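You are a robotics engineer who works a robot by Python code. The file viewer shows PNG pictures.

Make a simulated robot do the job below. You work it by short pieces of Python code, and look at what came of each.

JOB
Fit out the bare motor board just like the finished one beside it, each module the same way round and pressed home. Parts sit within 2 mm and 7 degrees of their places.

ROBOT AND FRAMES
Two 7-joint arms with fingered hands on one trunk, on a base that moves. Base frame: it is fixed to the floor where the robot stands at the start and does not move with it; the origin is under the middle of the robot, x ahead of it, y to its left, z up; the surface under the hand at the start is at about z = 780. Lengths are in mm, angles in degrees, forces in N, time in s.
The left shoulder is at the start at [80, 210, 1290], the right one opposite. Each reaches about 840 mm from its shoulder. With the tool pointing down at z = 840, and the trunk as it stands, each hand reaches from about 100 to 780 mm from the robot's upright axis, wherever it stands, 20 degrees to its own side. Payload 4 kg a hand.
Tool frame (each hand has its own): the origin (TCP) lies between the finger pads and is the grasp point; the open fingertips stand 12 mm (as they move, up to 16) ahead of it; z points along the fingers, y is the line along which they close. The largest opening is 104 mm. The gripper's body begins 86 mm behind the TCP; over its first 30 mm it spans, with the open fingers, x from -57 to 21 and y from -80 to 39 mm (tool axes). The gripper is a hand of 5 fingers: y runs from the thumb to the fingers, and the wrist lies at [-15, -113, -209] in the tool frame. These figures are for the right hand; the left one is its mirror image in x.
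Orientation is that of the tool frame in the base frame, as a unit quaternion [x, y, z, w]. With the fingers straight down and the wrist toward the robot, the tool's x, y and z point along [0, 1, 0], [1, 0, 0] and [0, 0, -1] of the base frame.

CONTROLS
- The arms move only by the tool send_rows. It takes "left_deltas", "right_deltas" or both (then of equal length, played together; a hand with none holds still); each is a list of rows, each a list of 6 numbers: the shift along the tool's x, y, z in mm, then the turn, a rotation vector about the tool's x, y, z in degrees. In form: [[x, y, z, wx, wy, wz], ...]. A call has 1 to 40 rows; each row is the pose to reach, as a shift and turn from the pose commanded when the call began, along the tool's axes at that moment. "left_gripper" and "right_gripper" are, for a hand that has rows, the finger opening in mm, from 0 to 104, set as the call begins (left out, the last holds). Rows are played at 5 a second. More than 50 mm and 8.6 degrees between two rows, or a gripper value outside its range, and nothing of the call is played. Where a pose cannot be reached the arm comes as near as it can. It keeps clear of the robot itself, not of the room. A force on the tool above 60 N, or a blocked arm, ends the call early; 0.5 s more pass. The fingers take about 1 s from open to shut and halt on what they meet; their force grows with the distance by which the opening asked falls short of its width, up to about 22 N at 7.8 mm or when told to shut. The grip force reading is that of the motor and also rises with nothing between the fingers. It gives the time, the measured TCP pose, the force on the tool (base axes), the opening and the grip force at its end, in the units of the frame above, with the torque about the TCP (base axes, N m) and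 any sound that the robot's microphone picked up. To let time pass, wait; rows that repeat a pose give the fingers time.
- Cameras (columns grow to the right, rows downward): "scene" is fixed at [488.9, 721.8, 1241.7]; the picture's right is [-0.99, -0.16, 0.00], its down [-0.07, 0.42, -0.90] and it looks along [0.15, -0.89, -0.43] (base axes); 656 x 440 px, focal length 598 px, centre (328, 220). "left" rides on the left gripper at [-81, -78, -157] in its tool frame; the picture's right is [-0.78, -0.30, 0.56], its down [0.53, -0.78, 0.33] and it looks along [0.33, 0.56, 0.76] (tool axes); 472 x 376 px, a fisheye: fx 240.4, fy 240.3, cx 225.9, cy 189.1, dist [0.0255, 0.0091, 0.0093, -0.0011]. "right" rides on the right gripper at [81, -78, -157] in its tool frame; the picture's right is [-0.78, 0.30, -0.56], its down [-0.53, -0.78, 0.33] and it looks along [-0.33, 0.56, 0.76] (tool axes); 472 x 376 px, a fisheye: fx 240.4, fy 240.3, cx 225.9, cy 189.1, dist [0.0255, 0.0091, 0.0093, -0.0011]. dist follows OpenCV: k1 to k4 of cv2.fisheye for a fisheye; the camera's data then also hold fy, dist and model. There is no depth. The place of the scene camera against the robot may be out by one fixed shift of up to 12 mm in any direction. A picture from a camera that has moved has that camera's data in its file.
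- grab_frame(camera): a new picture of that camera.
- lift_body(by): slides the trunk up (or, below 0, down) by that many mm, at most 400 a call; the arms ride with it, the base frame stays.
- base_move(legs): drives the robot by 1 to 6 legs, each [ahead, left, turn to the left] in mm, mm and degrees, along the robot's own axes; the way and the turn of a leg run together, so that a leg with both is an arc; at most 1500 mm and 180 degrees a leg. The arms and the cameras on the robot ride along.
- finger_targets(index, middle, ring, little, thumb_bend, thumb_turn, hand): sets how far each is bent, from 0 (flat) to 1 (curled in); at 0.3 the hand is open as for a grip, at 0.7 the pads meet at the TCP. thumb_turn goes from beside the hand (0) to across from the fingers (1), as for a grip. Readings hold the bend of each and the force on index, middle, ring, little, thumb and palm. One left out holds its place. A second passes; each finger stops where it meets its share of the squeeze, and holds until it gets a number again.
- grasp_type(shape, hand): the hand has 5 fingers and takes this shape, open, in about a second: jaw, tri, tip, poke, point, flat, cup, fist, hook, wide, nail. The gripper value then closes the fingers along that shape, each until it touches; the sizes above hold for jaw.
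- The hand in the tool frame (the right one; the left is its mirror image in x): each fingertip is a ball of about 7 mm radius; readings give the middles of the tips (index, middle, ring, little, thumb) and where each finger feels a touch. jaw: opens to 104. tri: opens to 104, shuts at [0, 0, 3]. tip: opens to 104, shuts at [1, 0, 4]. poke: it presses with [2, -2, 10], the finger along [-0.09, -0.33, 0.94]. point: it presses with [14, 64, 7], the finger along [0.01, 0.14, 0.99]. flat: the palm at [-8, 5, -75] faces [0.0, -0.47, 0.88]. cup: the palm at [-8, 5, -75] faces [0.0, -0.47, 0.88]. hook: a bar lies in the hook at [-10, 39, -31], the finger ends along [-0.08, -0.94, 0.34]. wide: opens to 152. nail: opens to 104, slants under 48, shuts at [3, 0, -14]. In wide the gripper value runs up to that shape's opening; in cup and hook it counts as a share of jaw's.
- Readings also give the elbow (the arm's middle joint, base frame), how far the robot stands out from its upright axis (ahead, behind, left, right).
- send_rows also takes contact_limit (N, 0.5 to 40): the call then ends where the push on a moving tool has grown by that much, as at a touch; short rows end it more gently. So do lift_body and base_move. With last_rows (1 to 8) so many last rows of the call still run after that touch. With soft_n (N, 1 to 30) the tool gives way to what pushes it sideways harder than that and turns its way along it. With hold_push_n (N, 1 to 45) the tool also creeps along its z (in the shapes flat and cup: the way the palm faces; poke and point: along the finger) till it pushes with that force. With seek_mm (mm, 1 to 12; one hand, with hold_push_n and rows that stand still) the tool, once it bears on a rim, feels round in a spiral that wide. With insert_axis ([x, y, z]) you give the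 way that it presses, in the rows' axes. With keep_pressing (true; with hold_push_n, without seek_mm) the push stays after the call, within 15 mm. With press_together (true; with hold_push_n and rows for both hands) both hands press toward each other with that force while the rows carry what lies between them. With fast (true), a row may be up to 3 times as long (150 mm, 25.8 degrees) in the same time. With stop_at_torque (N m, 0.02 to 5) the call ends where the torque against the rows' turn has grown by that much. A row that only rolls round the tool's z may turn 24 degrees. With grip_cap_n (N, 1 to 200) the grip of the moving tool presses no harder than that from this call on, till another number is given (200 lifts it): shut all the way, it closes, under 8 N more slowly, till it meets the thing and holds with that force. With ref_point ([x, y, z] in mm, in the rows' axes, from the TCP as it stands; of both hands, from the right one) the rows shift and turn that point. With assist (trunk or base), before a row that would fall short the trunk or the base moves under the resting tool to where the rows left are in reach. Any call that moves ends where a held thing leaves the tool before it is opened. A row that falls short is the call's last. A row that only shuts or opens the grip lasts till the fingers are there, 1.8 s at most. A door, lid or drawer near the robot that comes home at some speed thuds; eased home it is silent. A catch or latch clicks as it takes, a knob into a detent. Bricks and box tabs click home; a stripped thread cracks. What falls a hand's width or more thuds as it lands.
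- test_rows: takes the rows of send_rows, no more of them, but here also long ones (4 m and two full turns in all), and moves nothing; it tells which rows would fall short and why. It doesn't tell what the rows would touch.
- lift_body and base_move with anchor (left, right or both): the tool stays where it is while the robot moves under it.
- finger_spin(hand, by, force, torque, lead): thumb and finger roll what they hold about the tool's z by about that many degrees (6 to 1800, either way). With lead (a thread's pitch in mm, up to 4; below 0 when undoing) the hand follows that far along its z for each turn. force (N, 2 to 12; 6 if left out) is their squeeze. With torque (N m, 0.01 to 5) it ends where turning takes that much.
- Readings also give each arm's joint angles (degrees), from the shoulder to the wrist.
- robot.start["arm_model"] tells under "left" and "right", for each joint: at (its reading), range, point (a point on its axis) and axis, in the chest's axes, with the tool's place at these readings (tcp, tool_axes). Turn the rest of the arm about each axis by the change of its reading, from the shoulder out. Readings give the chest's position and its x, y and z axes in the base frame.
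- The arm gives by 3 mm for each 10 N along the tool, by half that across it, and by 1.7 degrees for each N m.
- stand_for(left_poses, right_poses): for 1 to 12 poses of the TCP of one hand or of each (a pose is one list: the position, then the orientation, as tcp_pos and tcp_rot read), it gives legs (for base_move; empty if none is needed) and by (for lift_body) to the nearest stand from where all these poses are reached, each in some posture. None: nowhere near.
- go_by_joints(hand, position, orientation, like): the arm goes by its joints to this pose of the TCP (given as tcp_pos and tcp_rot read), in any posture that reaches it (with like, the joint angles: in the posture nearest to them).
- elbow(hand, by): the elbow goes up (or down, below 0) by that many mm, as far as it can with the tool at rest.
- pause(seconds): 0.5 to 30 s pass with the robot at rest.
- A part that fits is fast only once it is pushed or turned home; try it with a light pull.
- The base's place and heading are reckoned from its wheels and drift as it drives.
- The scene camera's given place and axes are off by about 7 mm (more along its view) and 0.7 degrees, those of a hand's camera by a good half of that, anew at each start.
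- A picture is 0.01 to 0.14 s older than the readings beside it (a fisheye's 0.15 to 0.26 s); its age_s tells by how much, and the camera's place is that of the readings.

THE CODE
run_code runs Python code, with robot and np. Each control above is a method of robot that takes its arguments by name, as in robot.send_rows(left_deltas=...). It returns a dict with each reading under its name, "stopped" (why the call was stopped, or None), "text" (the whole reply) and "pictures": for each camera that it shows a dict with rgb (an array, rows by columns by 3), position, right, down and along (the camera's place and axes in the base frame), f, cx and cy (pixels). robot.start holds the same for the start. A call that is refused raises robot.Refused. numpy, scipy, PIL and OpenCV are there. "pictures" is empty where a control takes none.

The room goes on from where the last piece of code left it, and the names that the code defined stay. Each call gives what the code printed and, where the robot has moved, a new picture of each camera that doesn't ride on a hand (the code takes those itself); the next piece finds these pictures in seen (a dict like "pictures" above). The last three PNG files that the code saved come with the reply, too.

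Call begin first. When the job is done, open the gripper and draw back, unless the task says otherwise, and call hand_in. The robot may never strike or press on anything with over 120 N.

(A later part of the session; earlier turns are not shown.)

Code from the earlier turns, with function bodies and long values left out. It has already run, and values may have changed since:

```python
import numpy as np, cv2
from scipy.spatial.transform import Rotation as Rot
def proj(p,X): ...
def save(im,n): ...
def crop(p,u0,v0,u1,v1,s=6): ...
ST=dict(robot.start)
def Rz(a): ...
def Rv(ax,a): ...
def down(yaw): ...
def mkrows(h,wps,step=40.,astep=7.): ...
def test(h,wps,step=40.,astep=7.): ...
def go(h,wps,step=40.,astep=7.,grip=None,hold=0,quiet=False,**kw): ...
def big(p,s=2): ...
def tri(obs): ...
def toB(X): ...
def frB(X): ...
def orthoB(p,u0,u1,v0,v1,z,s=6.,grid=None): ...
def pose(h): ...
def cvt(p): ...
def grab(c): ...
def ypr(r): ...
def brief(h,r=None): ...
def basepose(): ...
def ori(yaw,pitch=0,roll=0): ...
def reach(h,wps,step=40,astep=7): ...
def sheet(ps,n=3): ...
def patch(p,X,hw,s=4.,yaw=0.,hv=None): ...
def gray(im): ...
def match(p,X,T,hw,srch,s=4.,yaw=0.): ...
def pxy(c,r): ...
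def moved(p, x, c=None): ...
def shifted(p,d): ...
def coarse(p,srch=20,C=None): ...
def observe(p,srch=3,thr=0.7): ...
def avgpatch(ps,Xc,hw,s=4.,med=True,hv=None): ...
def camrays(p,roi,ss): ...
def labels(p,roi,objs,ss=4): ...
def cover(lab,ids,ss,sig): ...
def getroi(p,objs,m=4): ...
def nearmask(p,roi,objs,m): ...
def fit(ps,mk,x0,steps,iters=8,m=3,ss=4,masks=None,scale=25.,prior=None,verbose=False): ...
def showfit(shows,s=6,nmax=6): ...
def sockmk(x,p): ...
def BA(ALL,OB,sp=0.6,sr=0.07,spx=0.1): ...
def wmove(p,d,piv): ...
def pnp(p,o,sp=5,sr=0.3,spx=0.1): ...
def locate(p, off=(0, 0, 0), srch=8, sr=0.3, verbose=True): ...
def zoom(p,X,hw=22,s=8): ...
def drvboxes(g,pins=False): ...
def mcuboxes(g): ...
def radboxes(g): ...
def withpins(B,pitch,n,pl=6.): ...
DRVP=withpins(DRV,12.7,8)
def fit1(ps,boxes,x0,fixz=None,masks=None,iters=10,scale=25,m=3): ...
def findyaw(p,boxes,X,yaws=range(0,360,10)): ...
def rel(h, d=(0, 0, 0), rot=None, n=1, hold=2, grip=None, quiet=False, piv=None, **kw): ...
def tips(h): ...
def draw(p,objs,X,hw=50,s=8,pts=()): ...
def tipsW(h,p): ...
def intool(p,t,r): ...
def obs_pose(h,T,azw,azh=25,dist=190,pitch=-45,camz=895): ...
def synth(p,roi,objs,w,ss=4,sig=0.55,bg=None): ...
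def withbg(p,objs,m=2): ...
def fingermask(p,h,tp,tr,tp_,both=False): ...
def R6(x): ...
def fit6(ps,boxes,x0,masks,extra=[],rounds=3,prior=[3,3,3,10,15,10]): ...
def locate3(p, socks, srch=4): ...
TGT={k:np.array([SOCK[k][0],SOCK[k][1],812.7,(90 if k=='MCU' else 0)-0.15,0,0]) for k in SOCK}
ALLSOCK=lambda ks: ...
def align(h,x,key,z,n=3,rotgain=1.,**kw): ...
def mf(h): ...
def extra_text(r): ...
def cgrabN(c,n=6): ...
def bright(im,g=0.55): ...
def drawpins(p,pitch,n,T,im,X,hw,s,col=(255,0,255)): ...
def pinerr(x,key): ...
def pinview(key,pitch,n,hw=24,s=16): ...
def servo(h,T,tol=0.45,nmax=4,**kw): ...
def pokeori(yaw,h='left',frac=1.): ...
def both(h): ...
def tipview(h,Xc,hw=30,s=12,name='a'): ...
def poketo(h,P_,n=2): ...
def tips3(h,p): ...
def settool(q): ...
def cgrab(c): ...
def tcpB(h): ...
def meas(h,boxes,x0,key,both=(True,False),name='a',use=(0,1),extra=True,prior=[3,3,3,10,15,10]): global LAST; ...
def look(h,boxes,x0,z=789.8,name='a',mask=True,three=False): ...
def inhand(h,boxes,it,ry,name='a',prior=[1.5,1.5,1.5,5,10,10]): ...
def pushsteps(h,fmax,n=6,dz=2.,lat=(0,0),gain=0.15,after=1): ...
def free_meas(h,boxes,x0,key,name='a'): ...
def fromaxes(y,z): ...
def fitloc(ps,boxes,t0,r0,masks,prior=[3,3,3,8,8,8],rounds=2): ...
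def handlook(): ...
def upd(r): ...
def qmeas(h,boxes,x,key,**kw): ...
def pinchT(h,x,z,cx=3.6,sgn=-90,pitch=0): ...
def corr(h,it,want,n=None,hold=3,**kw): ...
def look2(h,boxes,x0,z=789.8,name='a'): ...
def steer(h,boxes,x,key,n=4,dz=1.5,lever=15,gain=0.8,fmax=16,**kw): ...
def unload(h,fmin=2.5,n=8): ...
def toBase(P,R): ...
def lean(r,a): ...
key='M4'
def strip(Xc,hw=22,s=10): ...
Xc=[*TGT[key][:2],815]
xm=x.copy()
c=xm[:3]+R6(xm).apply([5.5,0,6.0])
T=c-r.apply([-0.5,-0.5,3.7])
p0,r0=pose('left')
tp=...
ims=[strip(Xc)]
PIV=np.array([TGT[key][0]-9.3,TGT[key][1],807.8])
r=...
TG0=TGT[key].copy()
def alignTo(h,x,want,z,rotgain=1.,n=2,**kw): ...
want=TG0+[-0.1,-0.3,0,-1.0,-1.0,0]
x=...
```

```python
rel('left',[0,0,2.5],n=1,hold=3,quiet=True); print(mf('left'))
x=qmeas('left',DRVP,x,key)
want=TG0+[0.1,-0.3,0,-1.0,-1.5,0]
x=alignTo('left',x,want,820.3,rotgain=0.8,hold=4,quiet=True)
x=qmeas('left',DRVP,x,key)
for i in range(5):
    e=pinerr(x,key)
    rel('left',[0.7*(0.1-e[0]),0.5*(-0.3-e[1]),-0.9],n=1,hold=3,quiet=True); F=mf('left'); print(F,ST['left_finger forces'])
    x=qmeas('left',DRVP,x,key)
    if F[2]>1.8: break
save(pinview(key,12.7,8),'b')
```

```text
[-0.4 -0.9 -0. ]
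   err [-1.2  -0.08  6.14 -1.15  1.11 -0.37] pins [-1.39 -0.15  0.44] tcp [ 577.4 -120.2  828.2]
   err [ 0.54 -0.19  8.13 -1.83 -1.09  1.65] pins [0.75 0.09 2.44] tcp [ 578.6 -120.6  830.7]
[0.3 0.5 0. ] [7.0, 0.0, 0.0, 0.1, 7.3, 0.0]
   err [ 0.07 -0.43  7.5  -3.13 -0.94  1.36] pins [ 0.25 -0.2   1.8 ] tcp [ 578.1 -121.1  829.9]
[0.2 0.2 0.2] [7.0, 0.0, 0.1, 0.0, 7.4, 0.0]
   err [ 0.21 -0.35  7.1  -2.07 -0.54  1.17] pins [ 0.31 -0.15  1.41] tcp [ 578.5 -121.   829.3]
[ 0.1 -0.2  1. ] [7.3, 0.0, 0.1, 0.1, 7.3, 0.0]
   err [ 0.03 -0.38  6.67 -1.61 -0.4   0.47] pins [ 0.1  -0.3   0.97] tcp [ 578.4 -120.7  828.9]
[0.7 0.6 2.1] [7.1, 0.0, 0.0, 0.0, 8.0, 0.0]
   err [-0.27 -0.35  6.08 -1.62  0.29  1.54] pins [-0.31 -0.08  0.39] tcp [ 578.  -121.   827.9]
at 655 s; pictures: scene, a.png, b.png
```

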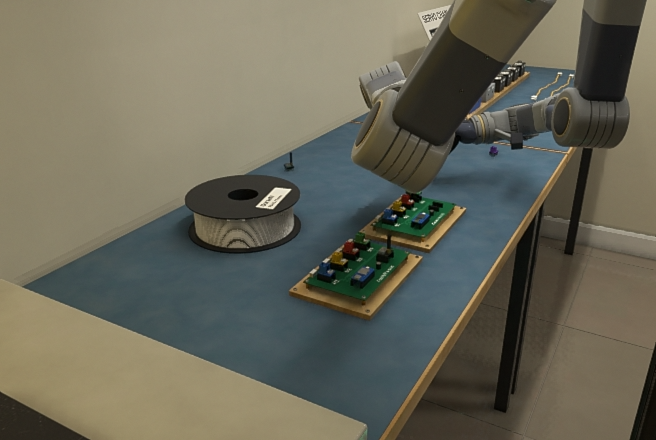

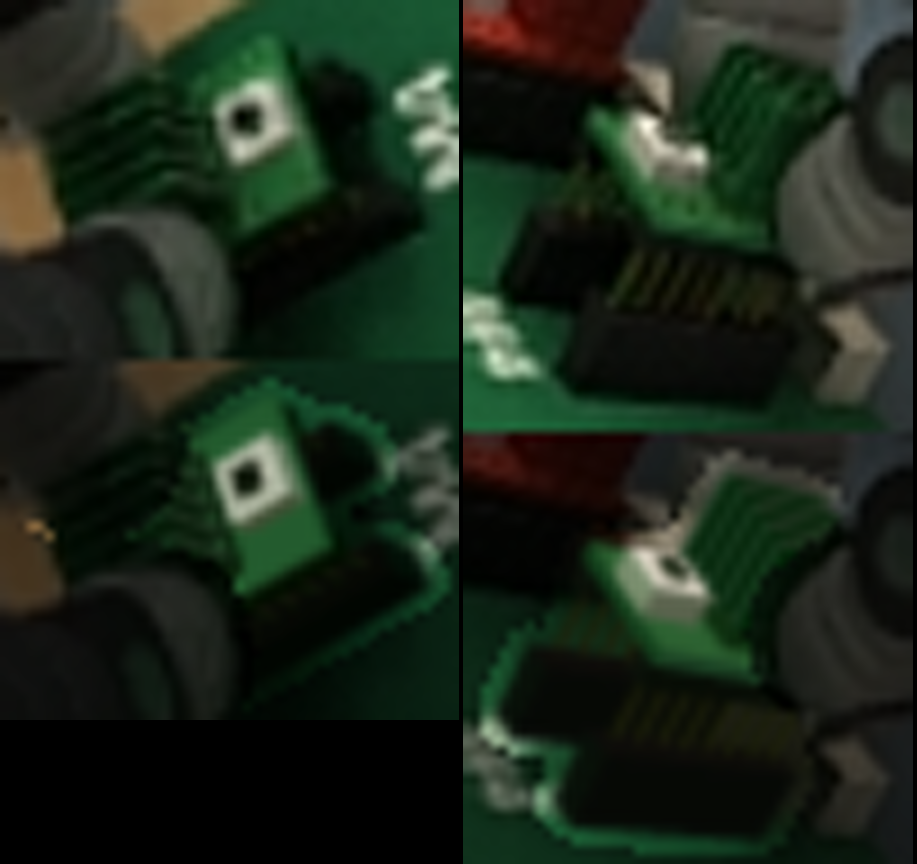

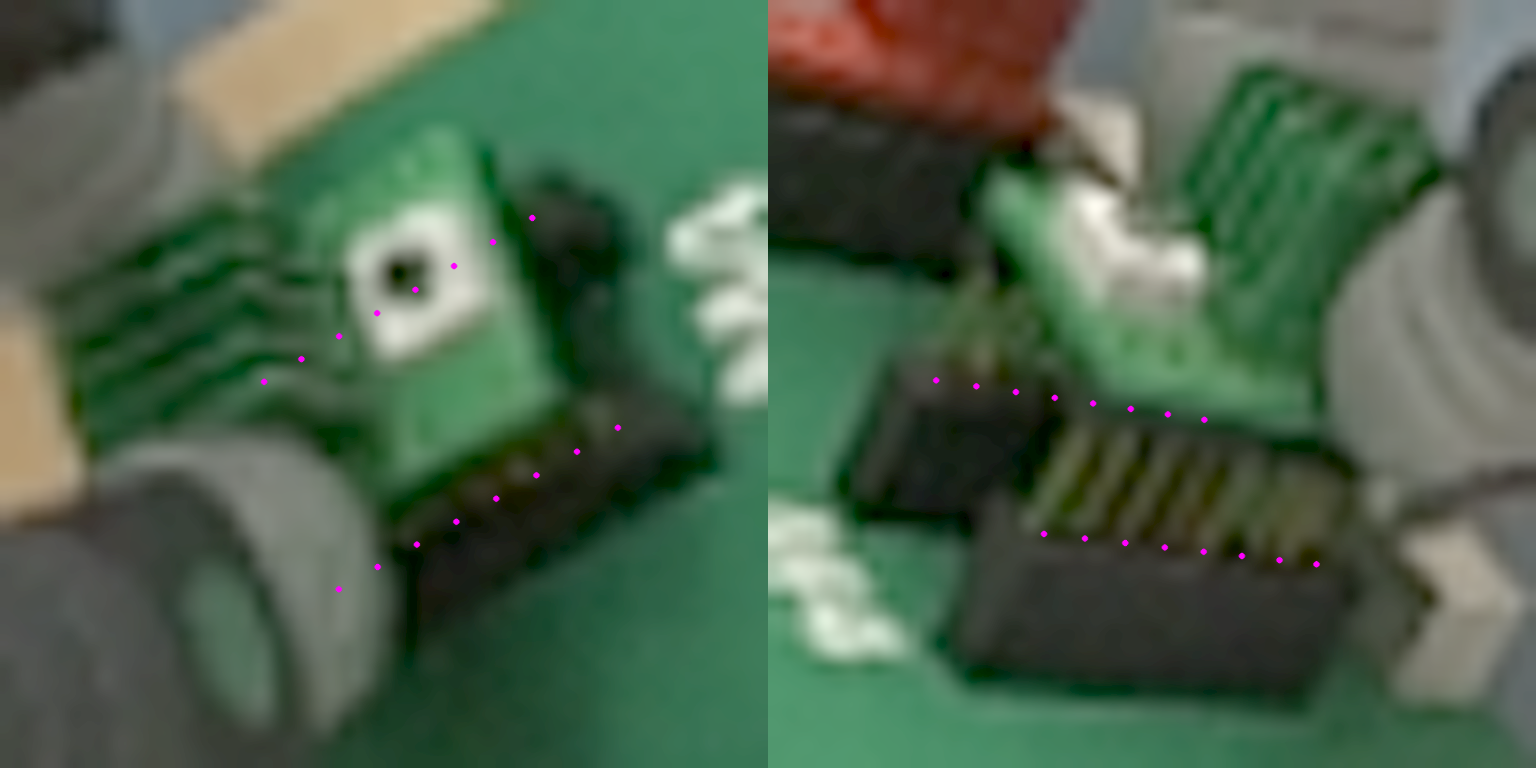

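```python
piv=pose('left')[0]+(np.array([*TGT[key][:2],808.5])-LAST['tp'])
rel('left',[0.6,0,-1.0],rot=Rot.from_rotvec([0,np.radians(-2),0]),piv=piv,n=1,hold=3,quiet=True); print(mf('left'))
x=qmeas('left',DRVP,x,key)
rel('left',[0,0,0.3],n=1,hold=5,grip=21)
rel('left',[-3,0,14],n=2,hold=4,quiet=True)
x=meas('left',DRVP,x,key)
save(pinview(key,12.7,8),'b')
```

```text
[0.9 0.8 2.5]
   err [-0.56 -0.27  5.5  -1.74  0.63  1.15] pins [-0.67 -0.07 -0.2 ] tcp [ 577.7 -120.9  827.3]
left pos [ 578.1 -120.1  826.2] ypr [-89.9  -2.1   3.8] F [ 0.5 -0.7  0.5] w 22.8 gf 0.1 ff [0.1, 0.0, 0.0, 0.0, 0.0, 0.0] J [-10.  33. -58.  66.  47. -51. -38.] stopped: None
locate n 11 corr [-0.76 -1.61 -0.16 -0.02 -0.03 -0.01] err 0.11 0.22
 feats ['M1', 'M2', 'M3', 'M4'] [-0.98  1.01 -0.54 -0.01  0.   -0.01] [0.04 0.05 0.02 0.02]
module [ 570.98 -119.7   818.17   -3.86    2.79    2.  ] err [-0.17 -0.62  5.47 -3.71  2.79  2.  ] pins [-0.64 -0.24 -0.21] rms 7.1 tcp [ 575.1  -121.39  840.18] in tool [-5.58 -2.49 21.61]
at 660 s; pictures: scene, a.png, b.png
```

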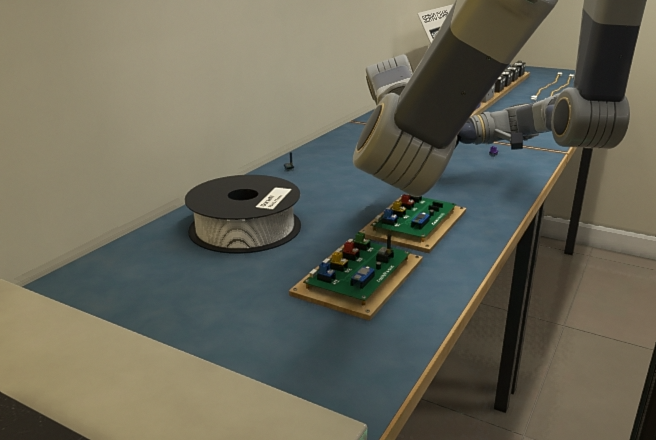

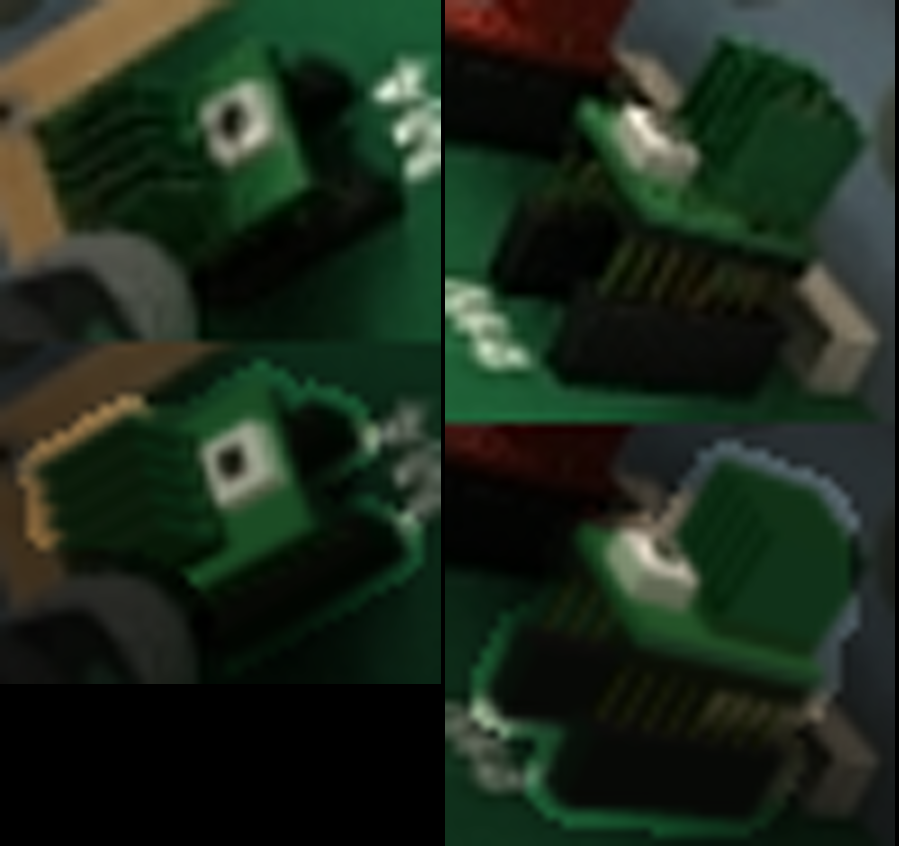

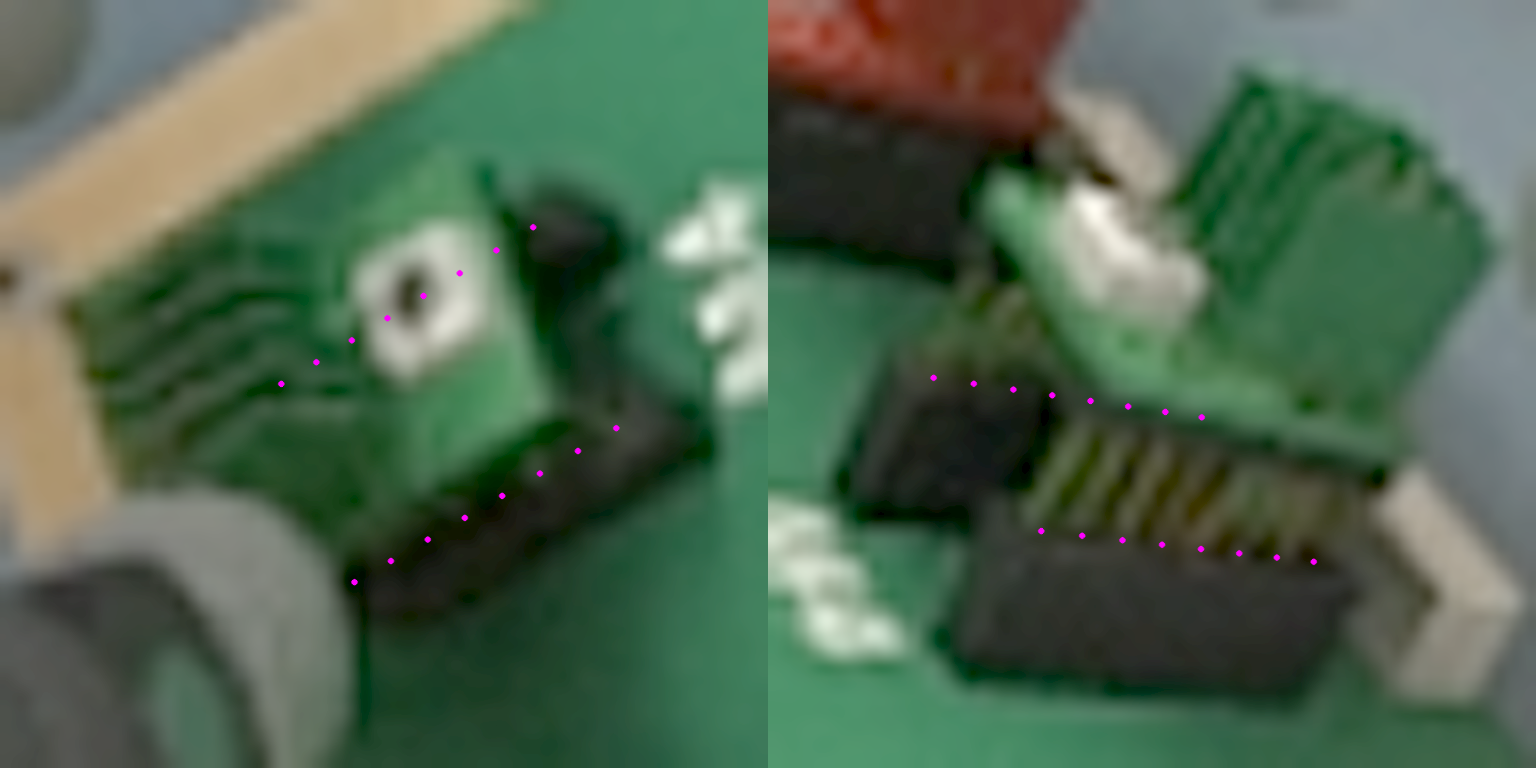

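```python
def servo2(h,T,tol=0.5,nmax=3):
    for i in range(nmax):
        tp,q,p=tcpB(h); d=np.array(T)-tp; print('  servo',d.round(2))
        if abs(d).max()<tol: return tp
        rel(h,d*(1 if abs(d).max()>2 else 0.8),n=int(np.linalg.norm(d)//8+1),hold=4,quiet=True)
    tp,q,p=tcpB(h); print('  end',(np.array(T)-tp).round(2)); return tp
p0,r0=pose('left')
go('left',[(p0+[-2,1,-3],Rot.from_rotvec([0,np.radians(2),0])*ori(-90))],astep=4,hold=4)
servo2('left',[571.6,-120.3,827.6])
rel('left',[0,0,0],n=1,hold=8,grip=0,grip_cap_n=6); print(mf('left'),ST.get('left_touch'))
x=meas('left',DRVP,x,key)
rel('left',[0,0,2.5],n=1,hold=4,quiet=True); print(mf('left'))
x=meas('left',DRVP,x+[0,0,2,0,0,0],key)
save(pinview(key,12.7,8),'b')
```

```text
left pos [ 575.2 -120.5  836.9] ypr [-90.1   0.4  -1.8] F [-0.9 -0.5  0.5] w 22.8 gf 0.1 ff [0.1, 0.0, 0.0, 0.0, 0.1, 0.1] J [-12.  37. -56.  64.  52. -57. -37.] stopped: None
  servo [ -1.82   0.51 -10.11]
  servo [ 0.15 -0.31  0.05]
left pos [ 572.9 -119.6  826. ] ypr [-90.1   0.4  -1.8] F [1.2 0.6 0.4] w 7.0 gf 6.3 ff [6.0, 0.0, 0.0, 0.0, 6.3, 0.1] J [-13.  36. -56.  63.  52. -56. -38.] stopped: None
[0.1 0.2 0.4] [[-1.8, 5.5, 4.1], None, None, None, [-0.3, -6.1, 4.0]]
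locate n 12 corr [-1.39 -2.19 -0.4  -0.01 -0.   -0.16] err 0.09 0.29
 feats ['M1', 'M2', 'M3', 'M4'] [-0.98  1.09 -0.58 -0.01  0.   -0.01] [0.07 0.11 0.05 0.02]
module [ 571.25 -119.91  818.35   -3.65    0.99    2.75] err [ 0.09 -0.83  5.65 -3.5   0.99  2.75] pins [-0.05 -0.34 -0.03] rms 7.5 tcp [ 571.46 -119.97  827.65] in tool [ 0.09 -0.01  9.3 ]
[-0.2 -0.   0.1]
locate n 12 corr [-0.34 -1.08  1.23 -0.02  0.02  0.05] err 0.11 0.35
 feats ['M1', 'M2', 'M3', 'M4'] [-1.02  1.01 -0.49 -0.01  0.   -0.01] [0.05 0.08 0.03 0.02]
module [ 570.56 -120.43  820.54   -3.89    3.43    0.63] err [-0.59 -1.35  7.84 -3.74  3.43  0.63] pins [-1.18 -1.2   2.16] rms 7.7 tcp [ 570.96 -120.52  830.04] in tool [-0.1  -0.04  9.51]
at 666 s; pictures: scene, a.png, b.png
```

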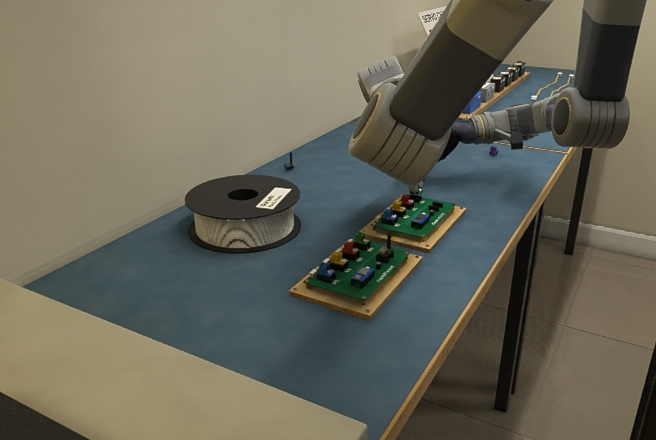

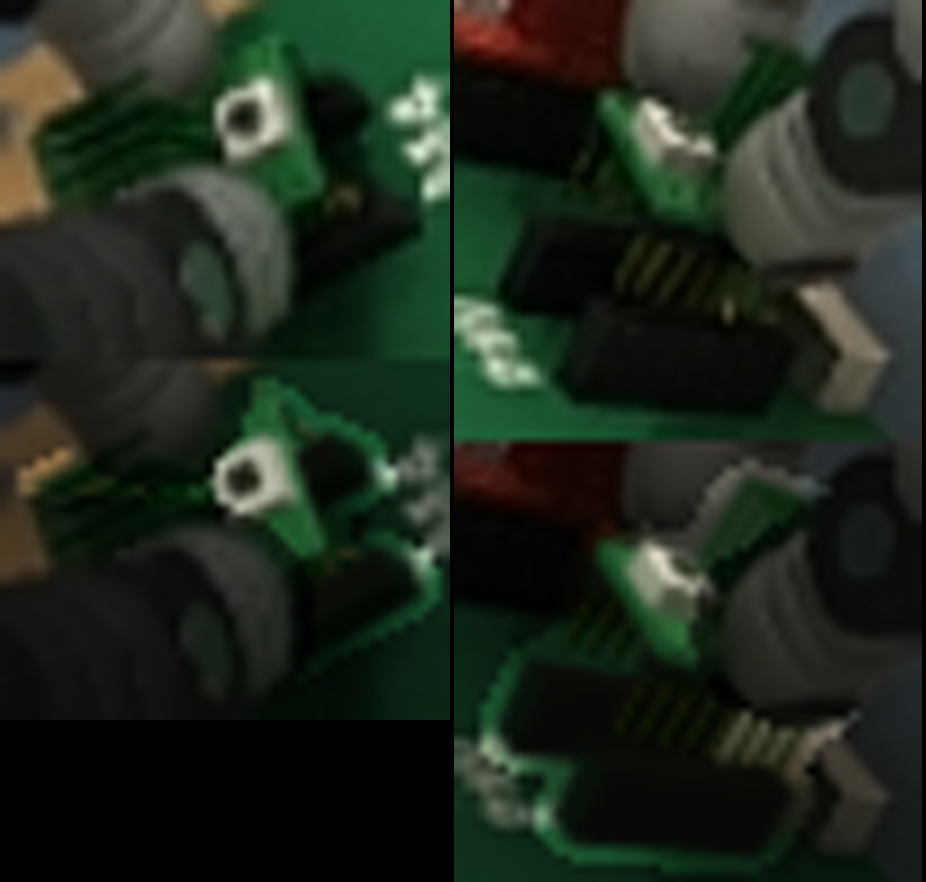

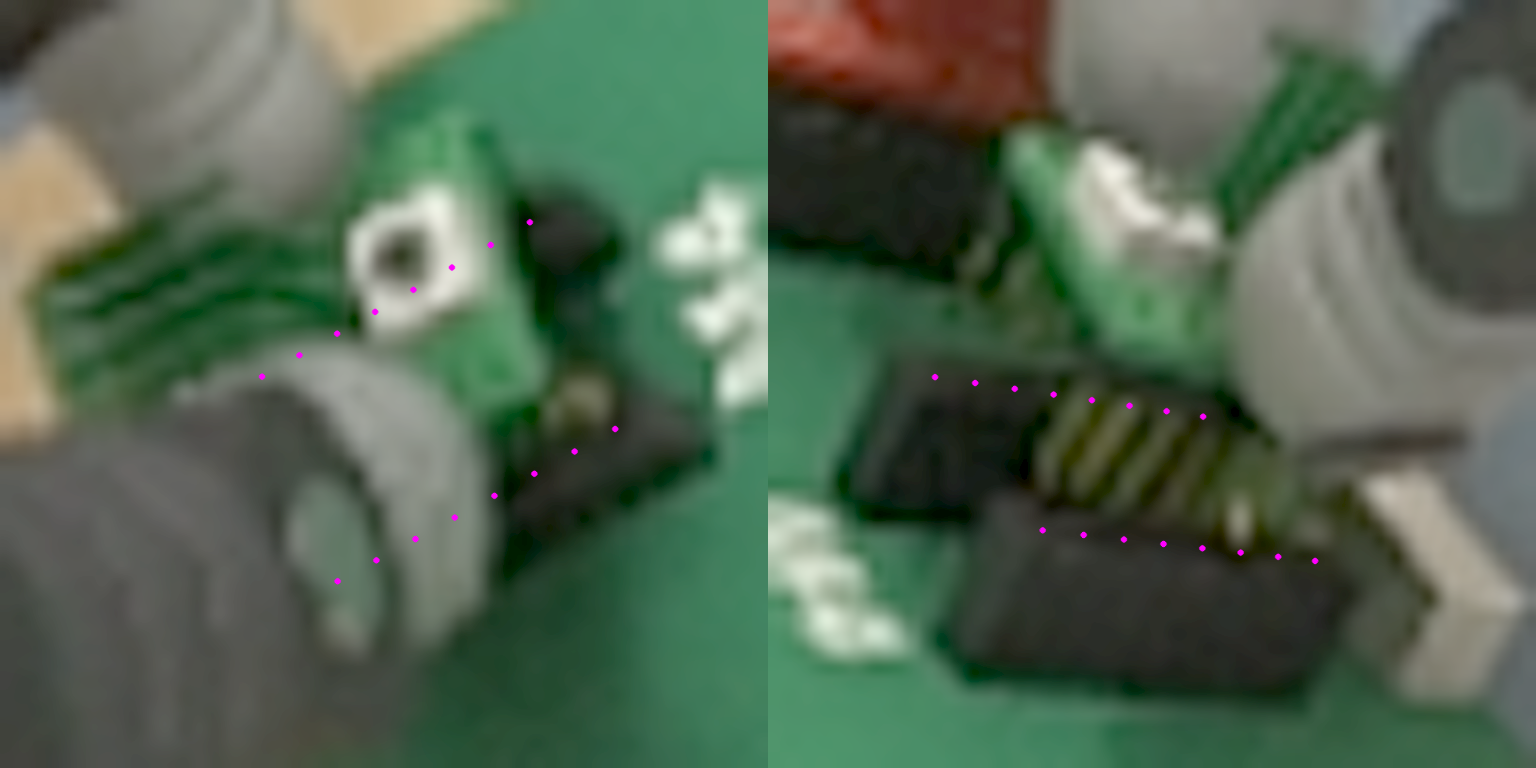

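```python
x[4]=5.0
want=TG0+[0.0,-0.3,0,-1.0,-1.0,0]
x=alignTo('left',x,want,820.8,rotgain=1,n=3,hold=4,quiet=True)
x=qmeas('left',DRVP,x,key)
def pinview2(key,pitch,n,x,hw=20,s=18):
    out=[]
    for q in LAST['qs'][1:]:
        Xc=[*TGT[key][:2],813]; base=bright(zoom(q,Xc,hw,s),0.5).copy(); im=base.copy(); o=np.round(proj(q,Xc))-hw
        for sg in(-1,1):
            for i in range(n):
                loc=np.array([(i-(n-1)/2)*2.54,sg*pitch/2,0])
                for P_,c in((np.array([*TGT[key][:2],808.3])+Rz(TGT[key][3]).apply(loc),(255,0,255)),(x[:3]+R6(x).apply(loc+[0,0,-10.1]),(0,255,255))):
                    cv2.circle(im,tuple(np.round((proj(q,P_)-o+.5)*s-.5).astype(int).tolist()),3,c,-1)
        out+=[base,im]
    return np.hstack(out)
save(pinview2(key,12.7,8,x),'b')
```

```text
err [0.42 0.18 7.34 0.47 1.28 1.55] pins [0.19 0.46 1.65] tcp [ 571.  -118.7  830.2]
at 668 s; pictures: scene, a.png, b.png
```

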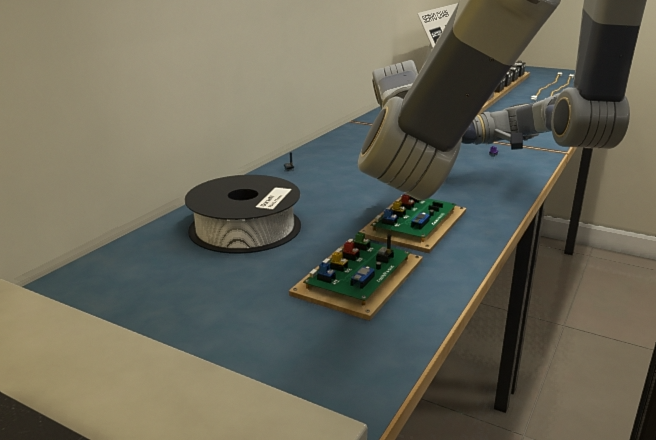

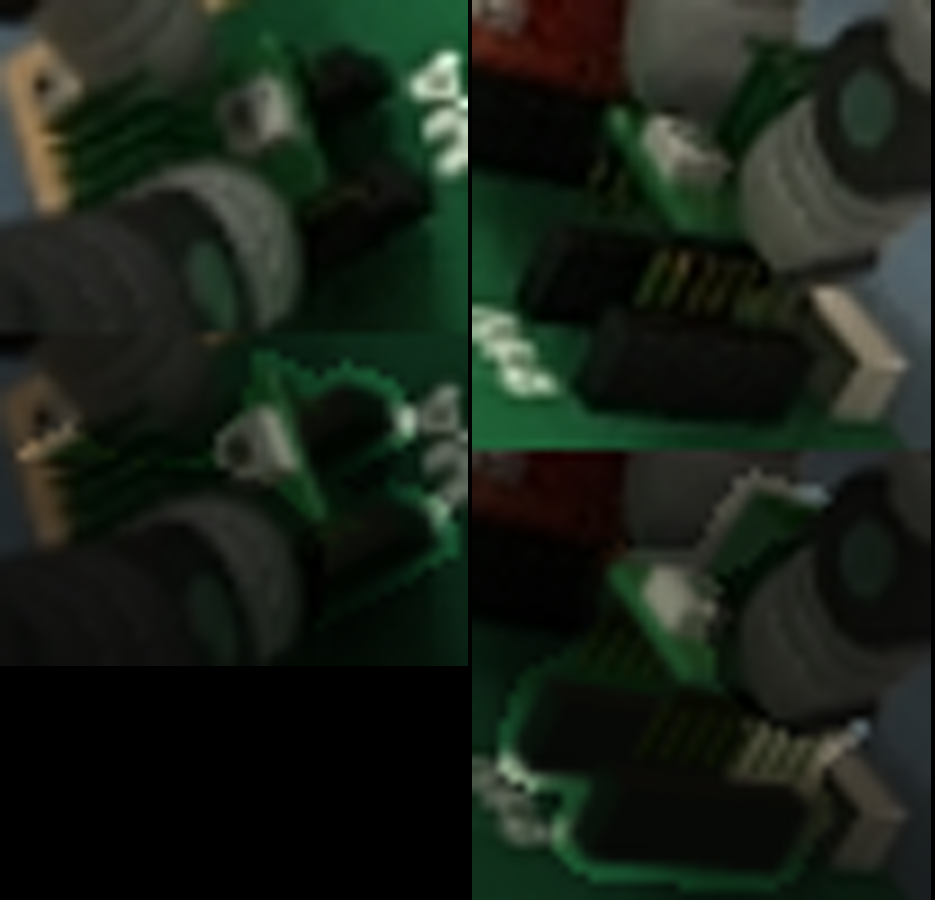

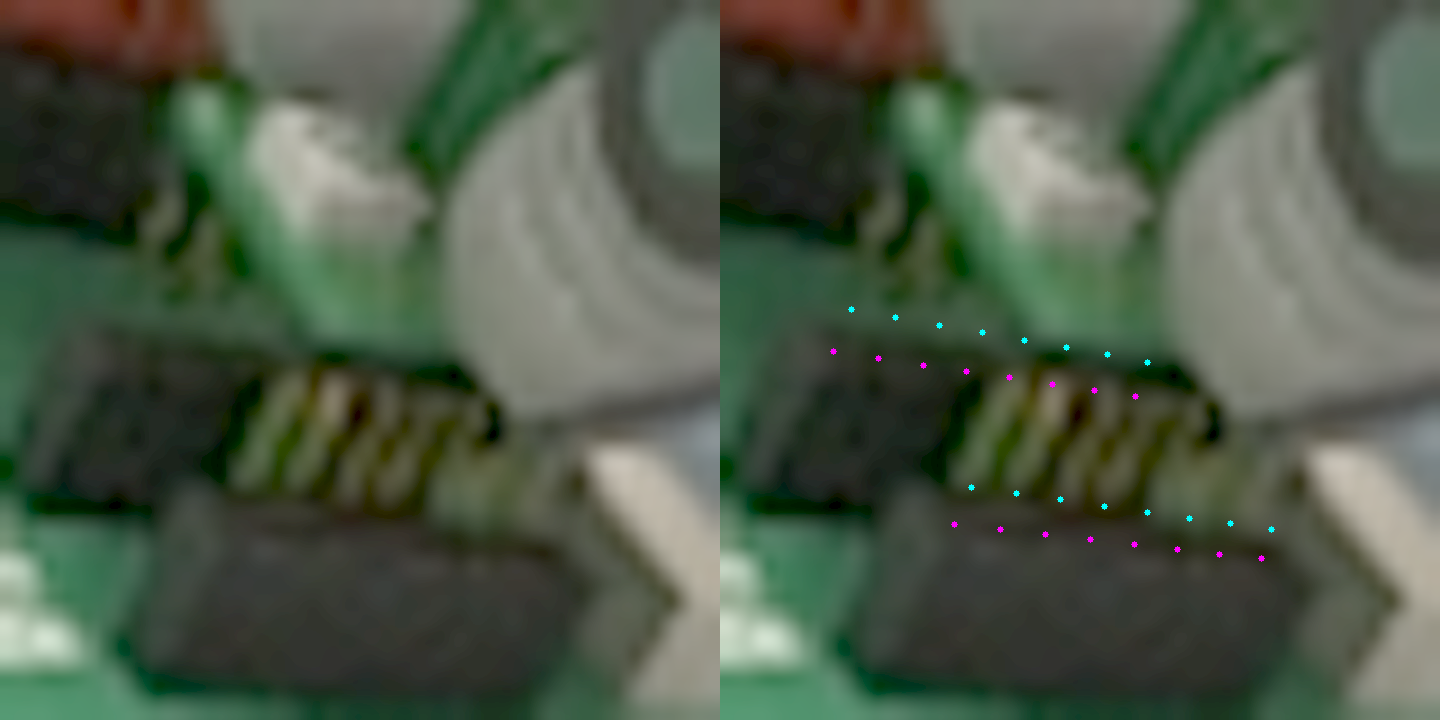

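```python
rel('left',[0.1,-0.6,-1.0],n=1,hold=3,quiet=True); print(mf('left'))
x=qmeas('left',DRVP,x,key)
for i in range(5):
    e=pinerr(x,key)
    rel('left',[0.6*(0.1-e[0]),0.4*(-0.25-e[1]),-1.2],n=1,hold=3,quiet=True); F=mf('left'); print(F,ST['left_finger forces'])
    x=qmeas('left',DRVP,x,key)
    if F[2]>6 or abs(F[:2]).max()>3: break
save(pinview2(key,12.7,8,x),'b')
```

```text
[-0.3 -0.8 -0.2]
   err [ 0.11 -0.35  7.18  1.35  1.34  1.68] pins [-0.13 -0.06  1.48] tcp [ 570.9 -119.4  829.7]
[-0.  -0.4  1. ] [6.7, 0.1, 0.0, 0.0, 6.0, 0.1]
   err [ 0.29 -0.33  6.38  2.65  1.61  2.55] pins [-0.01  0.1   0.69] tcp [ 571.3 -119.4  828.6]
[-0.5 -0.7  2.5] [6.8, 0.0, 0.0, 0.1, 6.3, 0.0]
   err [ 0.35 -0.37  5.77  2.53  2.94  3.04] pins [-0.19  0.14  0.09] tcp [ 571.6 -119.5  827.6]
[-0.2  0.2  3.7] [6.5, 0.0, 0.0, 0.1, 7.0, 0.1]
   err [ 0.43 -0.35  5.13  2.78  2.94  5.39] pins [-0.13  0.57 -0.51] tcp [ 571.6 -119.8  827. ]
[-0.   0.3  5.1] [6.7, 0.1, 0.0, 0.0, 7.5, 0.0]
   err [ 0.58 -0.39  4.84  2.85  4.27  4.88] pins [-0.21  0.43 -0.8 ] tcp [ 572.1 -119.9  826.4]
[-0.5  0.4  5.4] [6.2, 0.0, 0.1, 0.1, 7.1, 0.0]
   err [ 1.08 -0.41  4.58  1.41  6.2   1.28] pins [-0.01 -0.21 -1.06] tcp [ 572.6 -120.   826.2]
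at 673 s; pictures: scene, a.png, b.png
```

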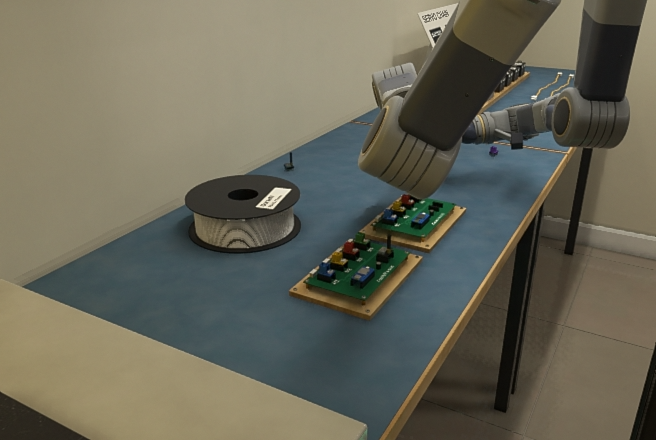

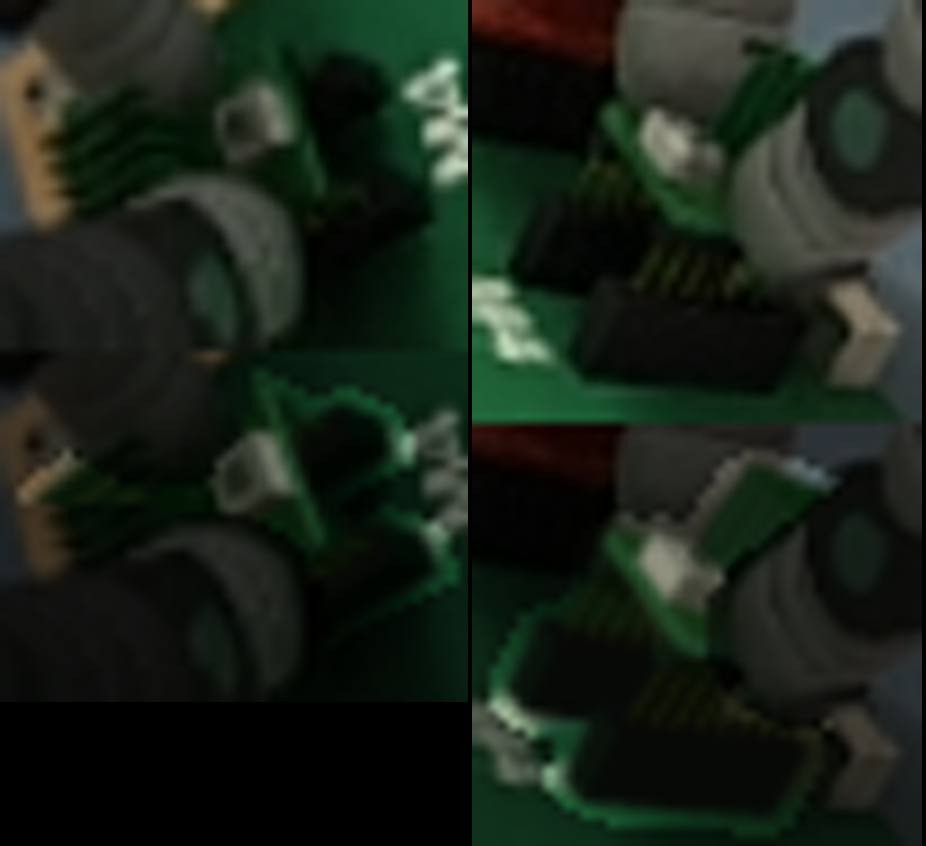

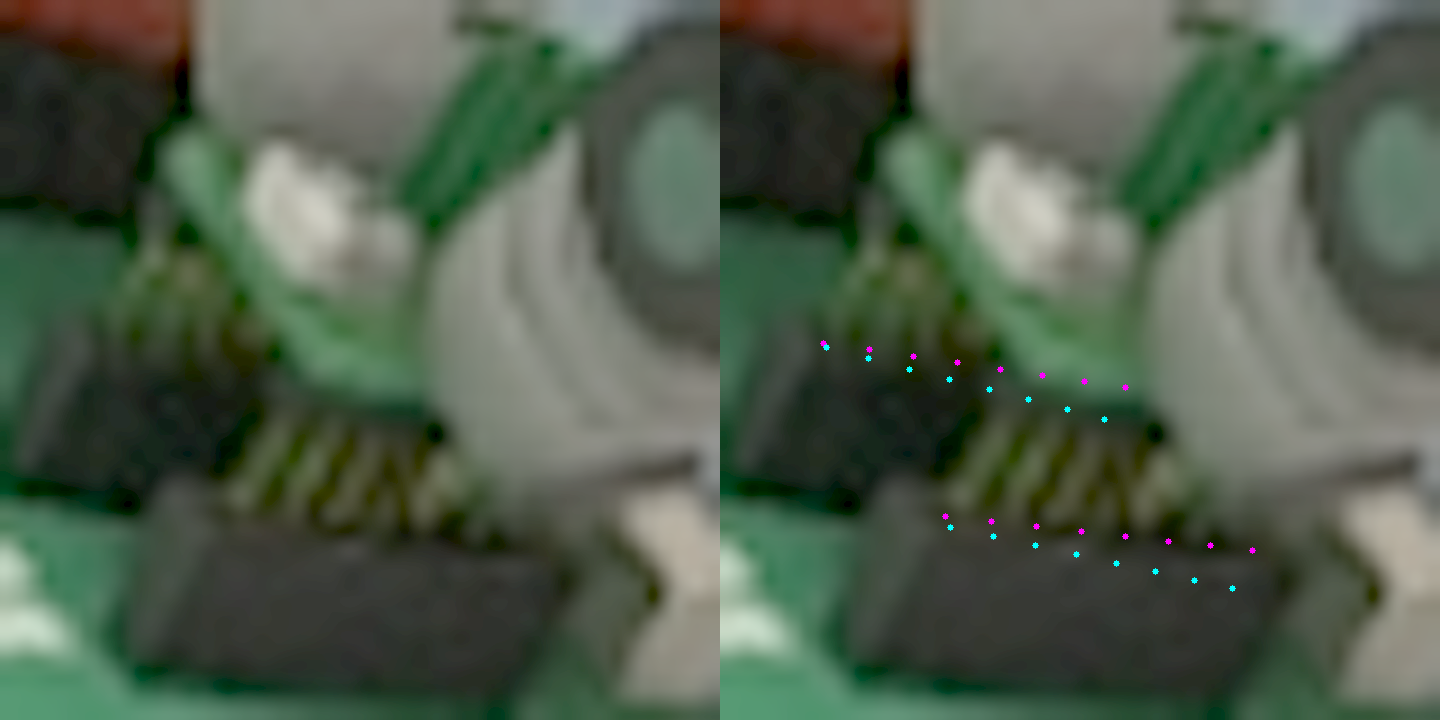

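```python
REFP=LAST['qs'][1]; ims=[strip(Xc)]
for i in range(3):
    rel('left',[-1.0,0,-0.3],n=1,hold=3,quiet=True); F=mf('left'); print(F,ST['left_finger forces'])
    x=qmeas('left',DRVP,x,key); ims.append(strip(Xc))
    if abs(F[:2]).max()>3 or x[4]<1.5: break
save(np.hstack(ims),'c')
save(pinview2(key,12.7,8,x),'b')
```

```text
[-0.2  0.6  6.5] [6.1, 0.0, 0.0, 0.1, 7.9, 0.0]
   err [ 0.14 -0.92  4.58 -1.6  -0.06  1.3 ] pins [ 0.16 -0.69 -1.12] tcp [ 571.3 -120.2  825.9]
at 674 s; pictures: scene, a.png, c.png, b.png
```

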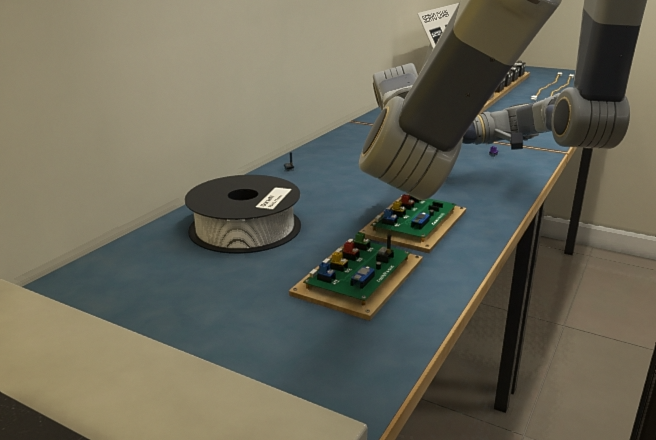

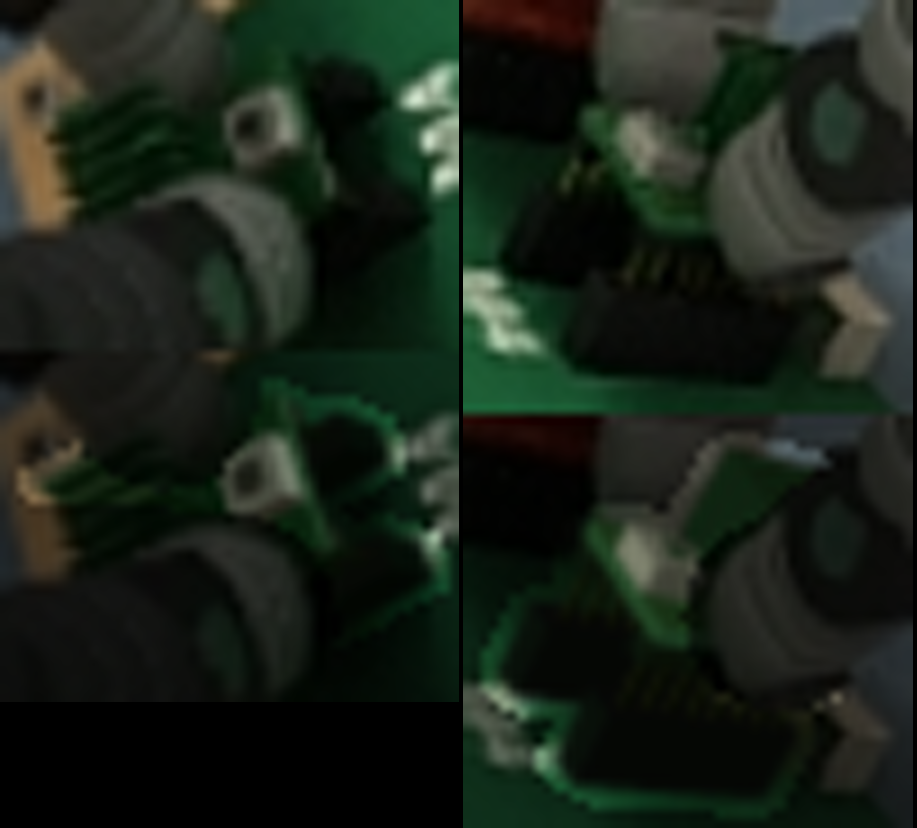

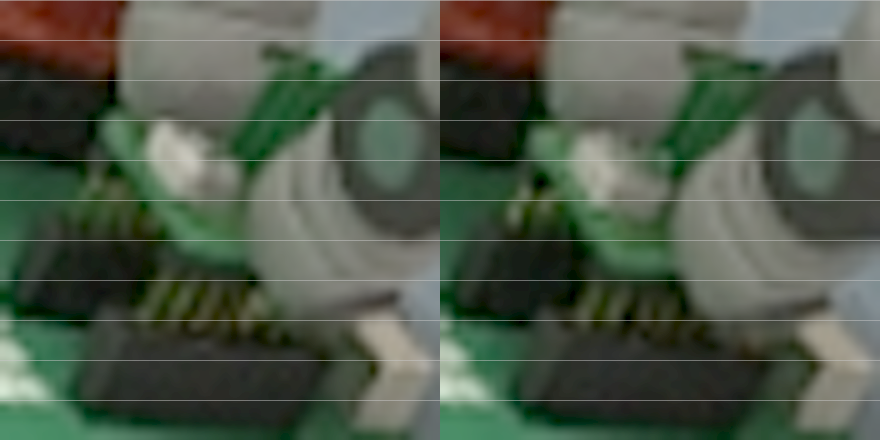

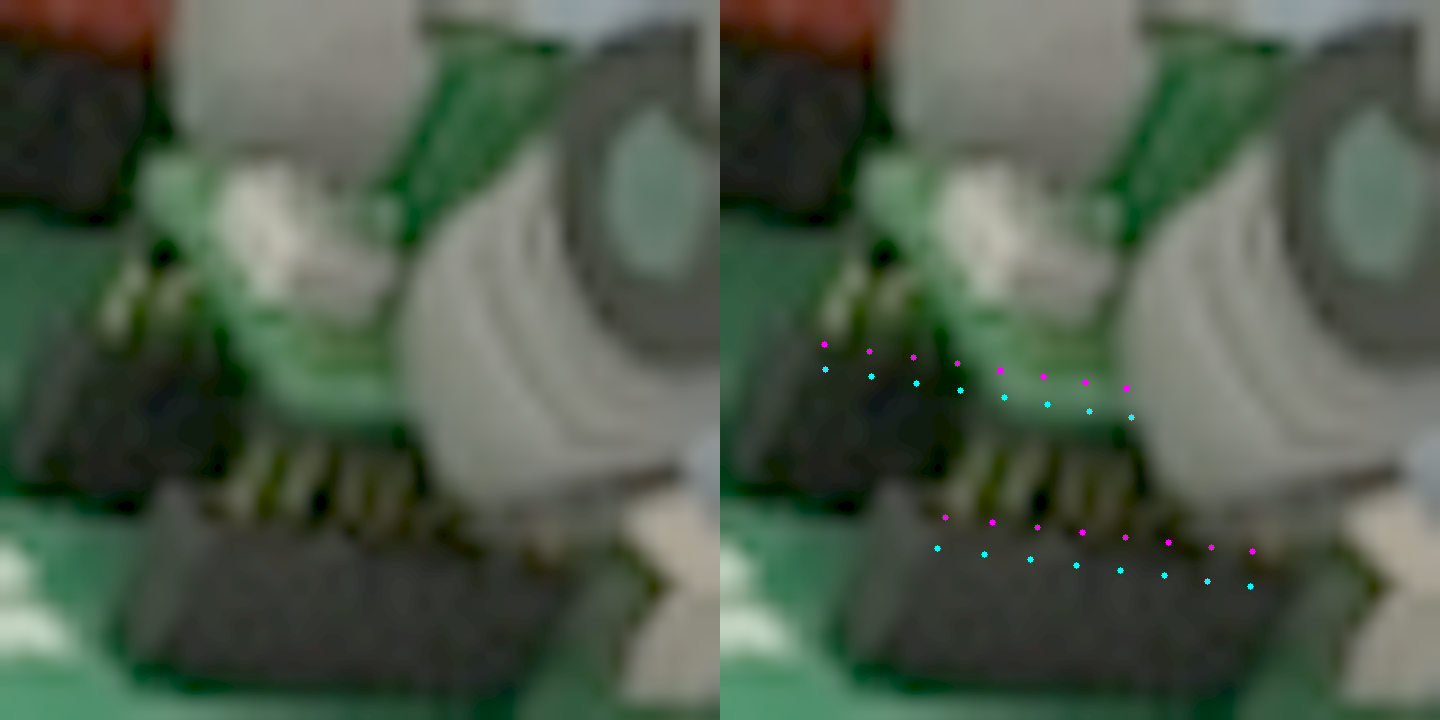

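```python
def pushhold(h,boxes,x,key,UV,n=6,dz=1.4,fmax=15,stop_snap=True):
    for i in range(n):
        d=np.clip((np.array(UV)-LAST['tp'][:2])*0.7,-0.8,0.8)
        r=rel(h,[d[0],d[1],-dz],n=1,hold=3,quiet=True); F=mf(h)
        print(d.round(2),F,ST[h+'_finger forces'],extra_text(r))
        x=qmeas(h,boxes,x,key)
        if abs(F[:2]).max()>3.5 or F[2]>fmax or (stop_snap and 'snap' in r['text']): break
    return x
x=pushhold('left',DRVP,x,key,[571.0,-119.8],n=7)
save(pinview2(key,12.7,8,x),'b')
```

```text
[-0.18  0.3 ] [-0.1  0.8  7.2] [6.4, 0.0, 0.0, 0.0, 7.7, 0.0] []
   err [-0.21 -0.82  4.52 -1.14 -2.05  1.66] pins [ 0.15 -0.54 -1.17] tcp [ 570.7 -120.2  825.6]
[0.23 0.27] [-0.4  1.1  8.5] [6.8, 0.0, 0.1, 0.0, 7.9, 0.0] []
   err [ 0.16 -1.05  3.54 -3.18 -4.15 -2.15] pins [ 0.87 -1.47 -2.13] tcp [ 571.1 -120.   824.4]
[-0.05  0.15] [-0.6  1.3 10.4] [7.1, 0.0, 0.0, 0.0, 8.9, 0.1] []
   err [-0.44 -0.85  3.38 -3.4  -3.42 -2.25] pins [ 0.13 -1.29 -2.29] tcp [ 570.6 -120.1  823.7]
[0.28 0.2 ] [-0.7  0.9 11.1] [7.6, 0.0, 0.0, 0.1, 9.2, 0.0] []
   err [ 0.22 -0.87  2.79 -2.54 -1.16 -0.86] pins [ 0.42 -1.03 -2.91] tcp [ 571.3 -120.   823.2]
[-0.21  0.13] [0.2 0.6 9.7] [7.2, 0.1, 0.0, 0.0, 9.3, 0.1] ['heard: snap']
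   err [ 0.18 -1.74  1.14 -7.32 -4.78 -4.89] pins [ 0.9  -2.7  -4.49] tcp [ 571.2 -119.8  821.1]
at 679 s; pictures: scene, a.png, b.png
```

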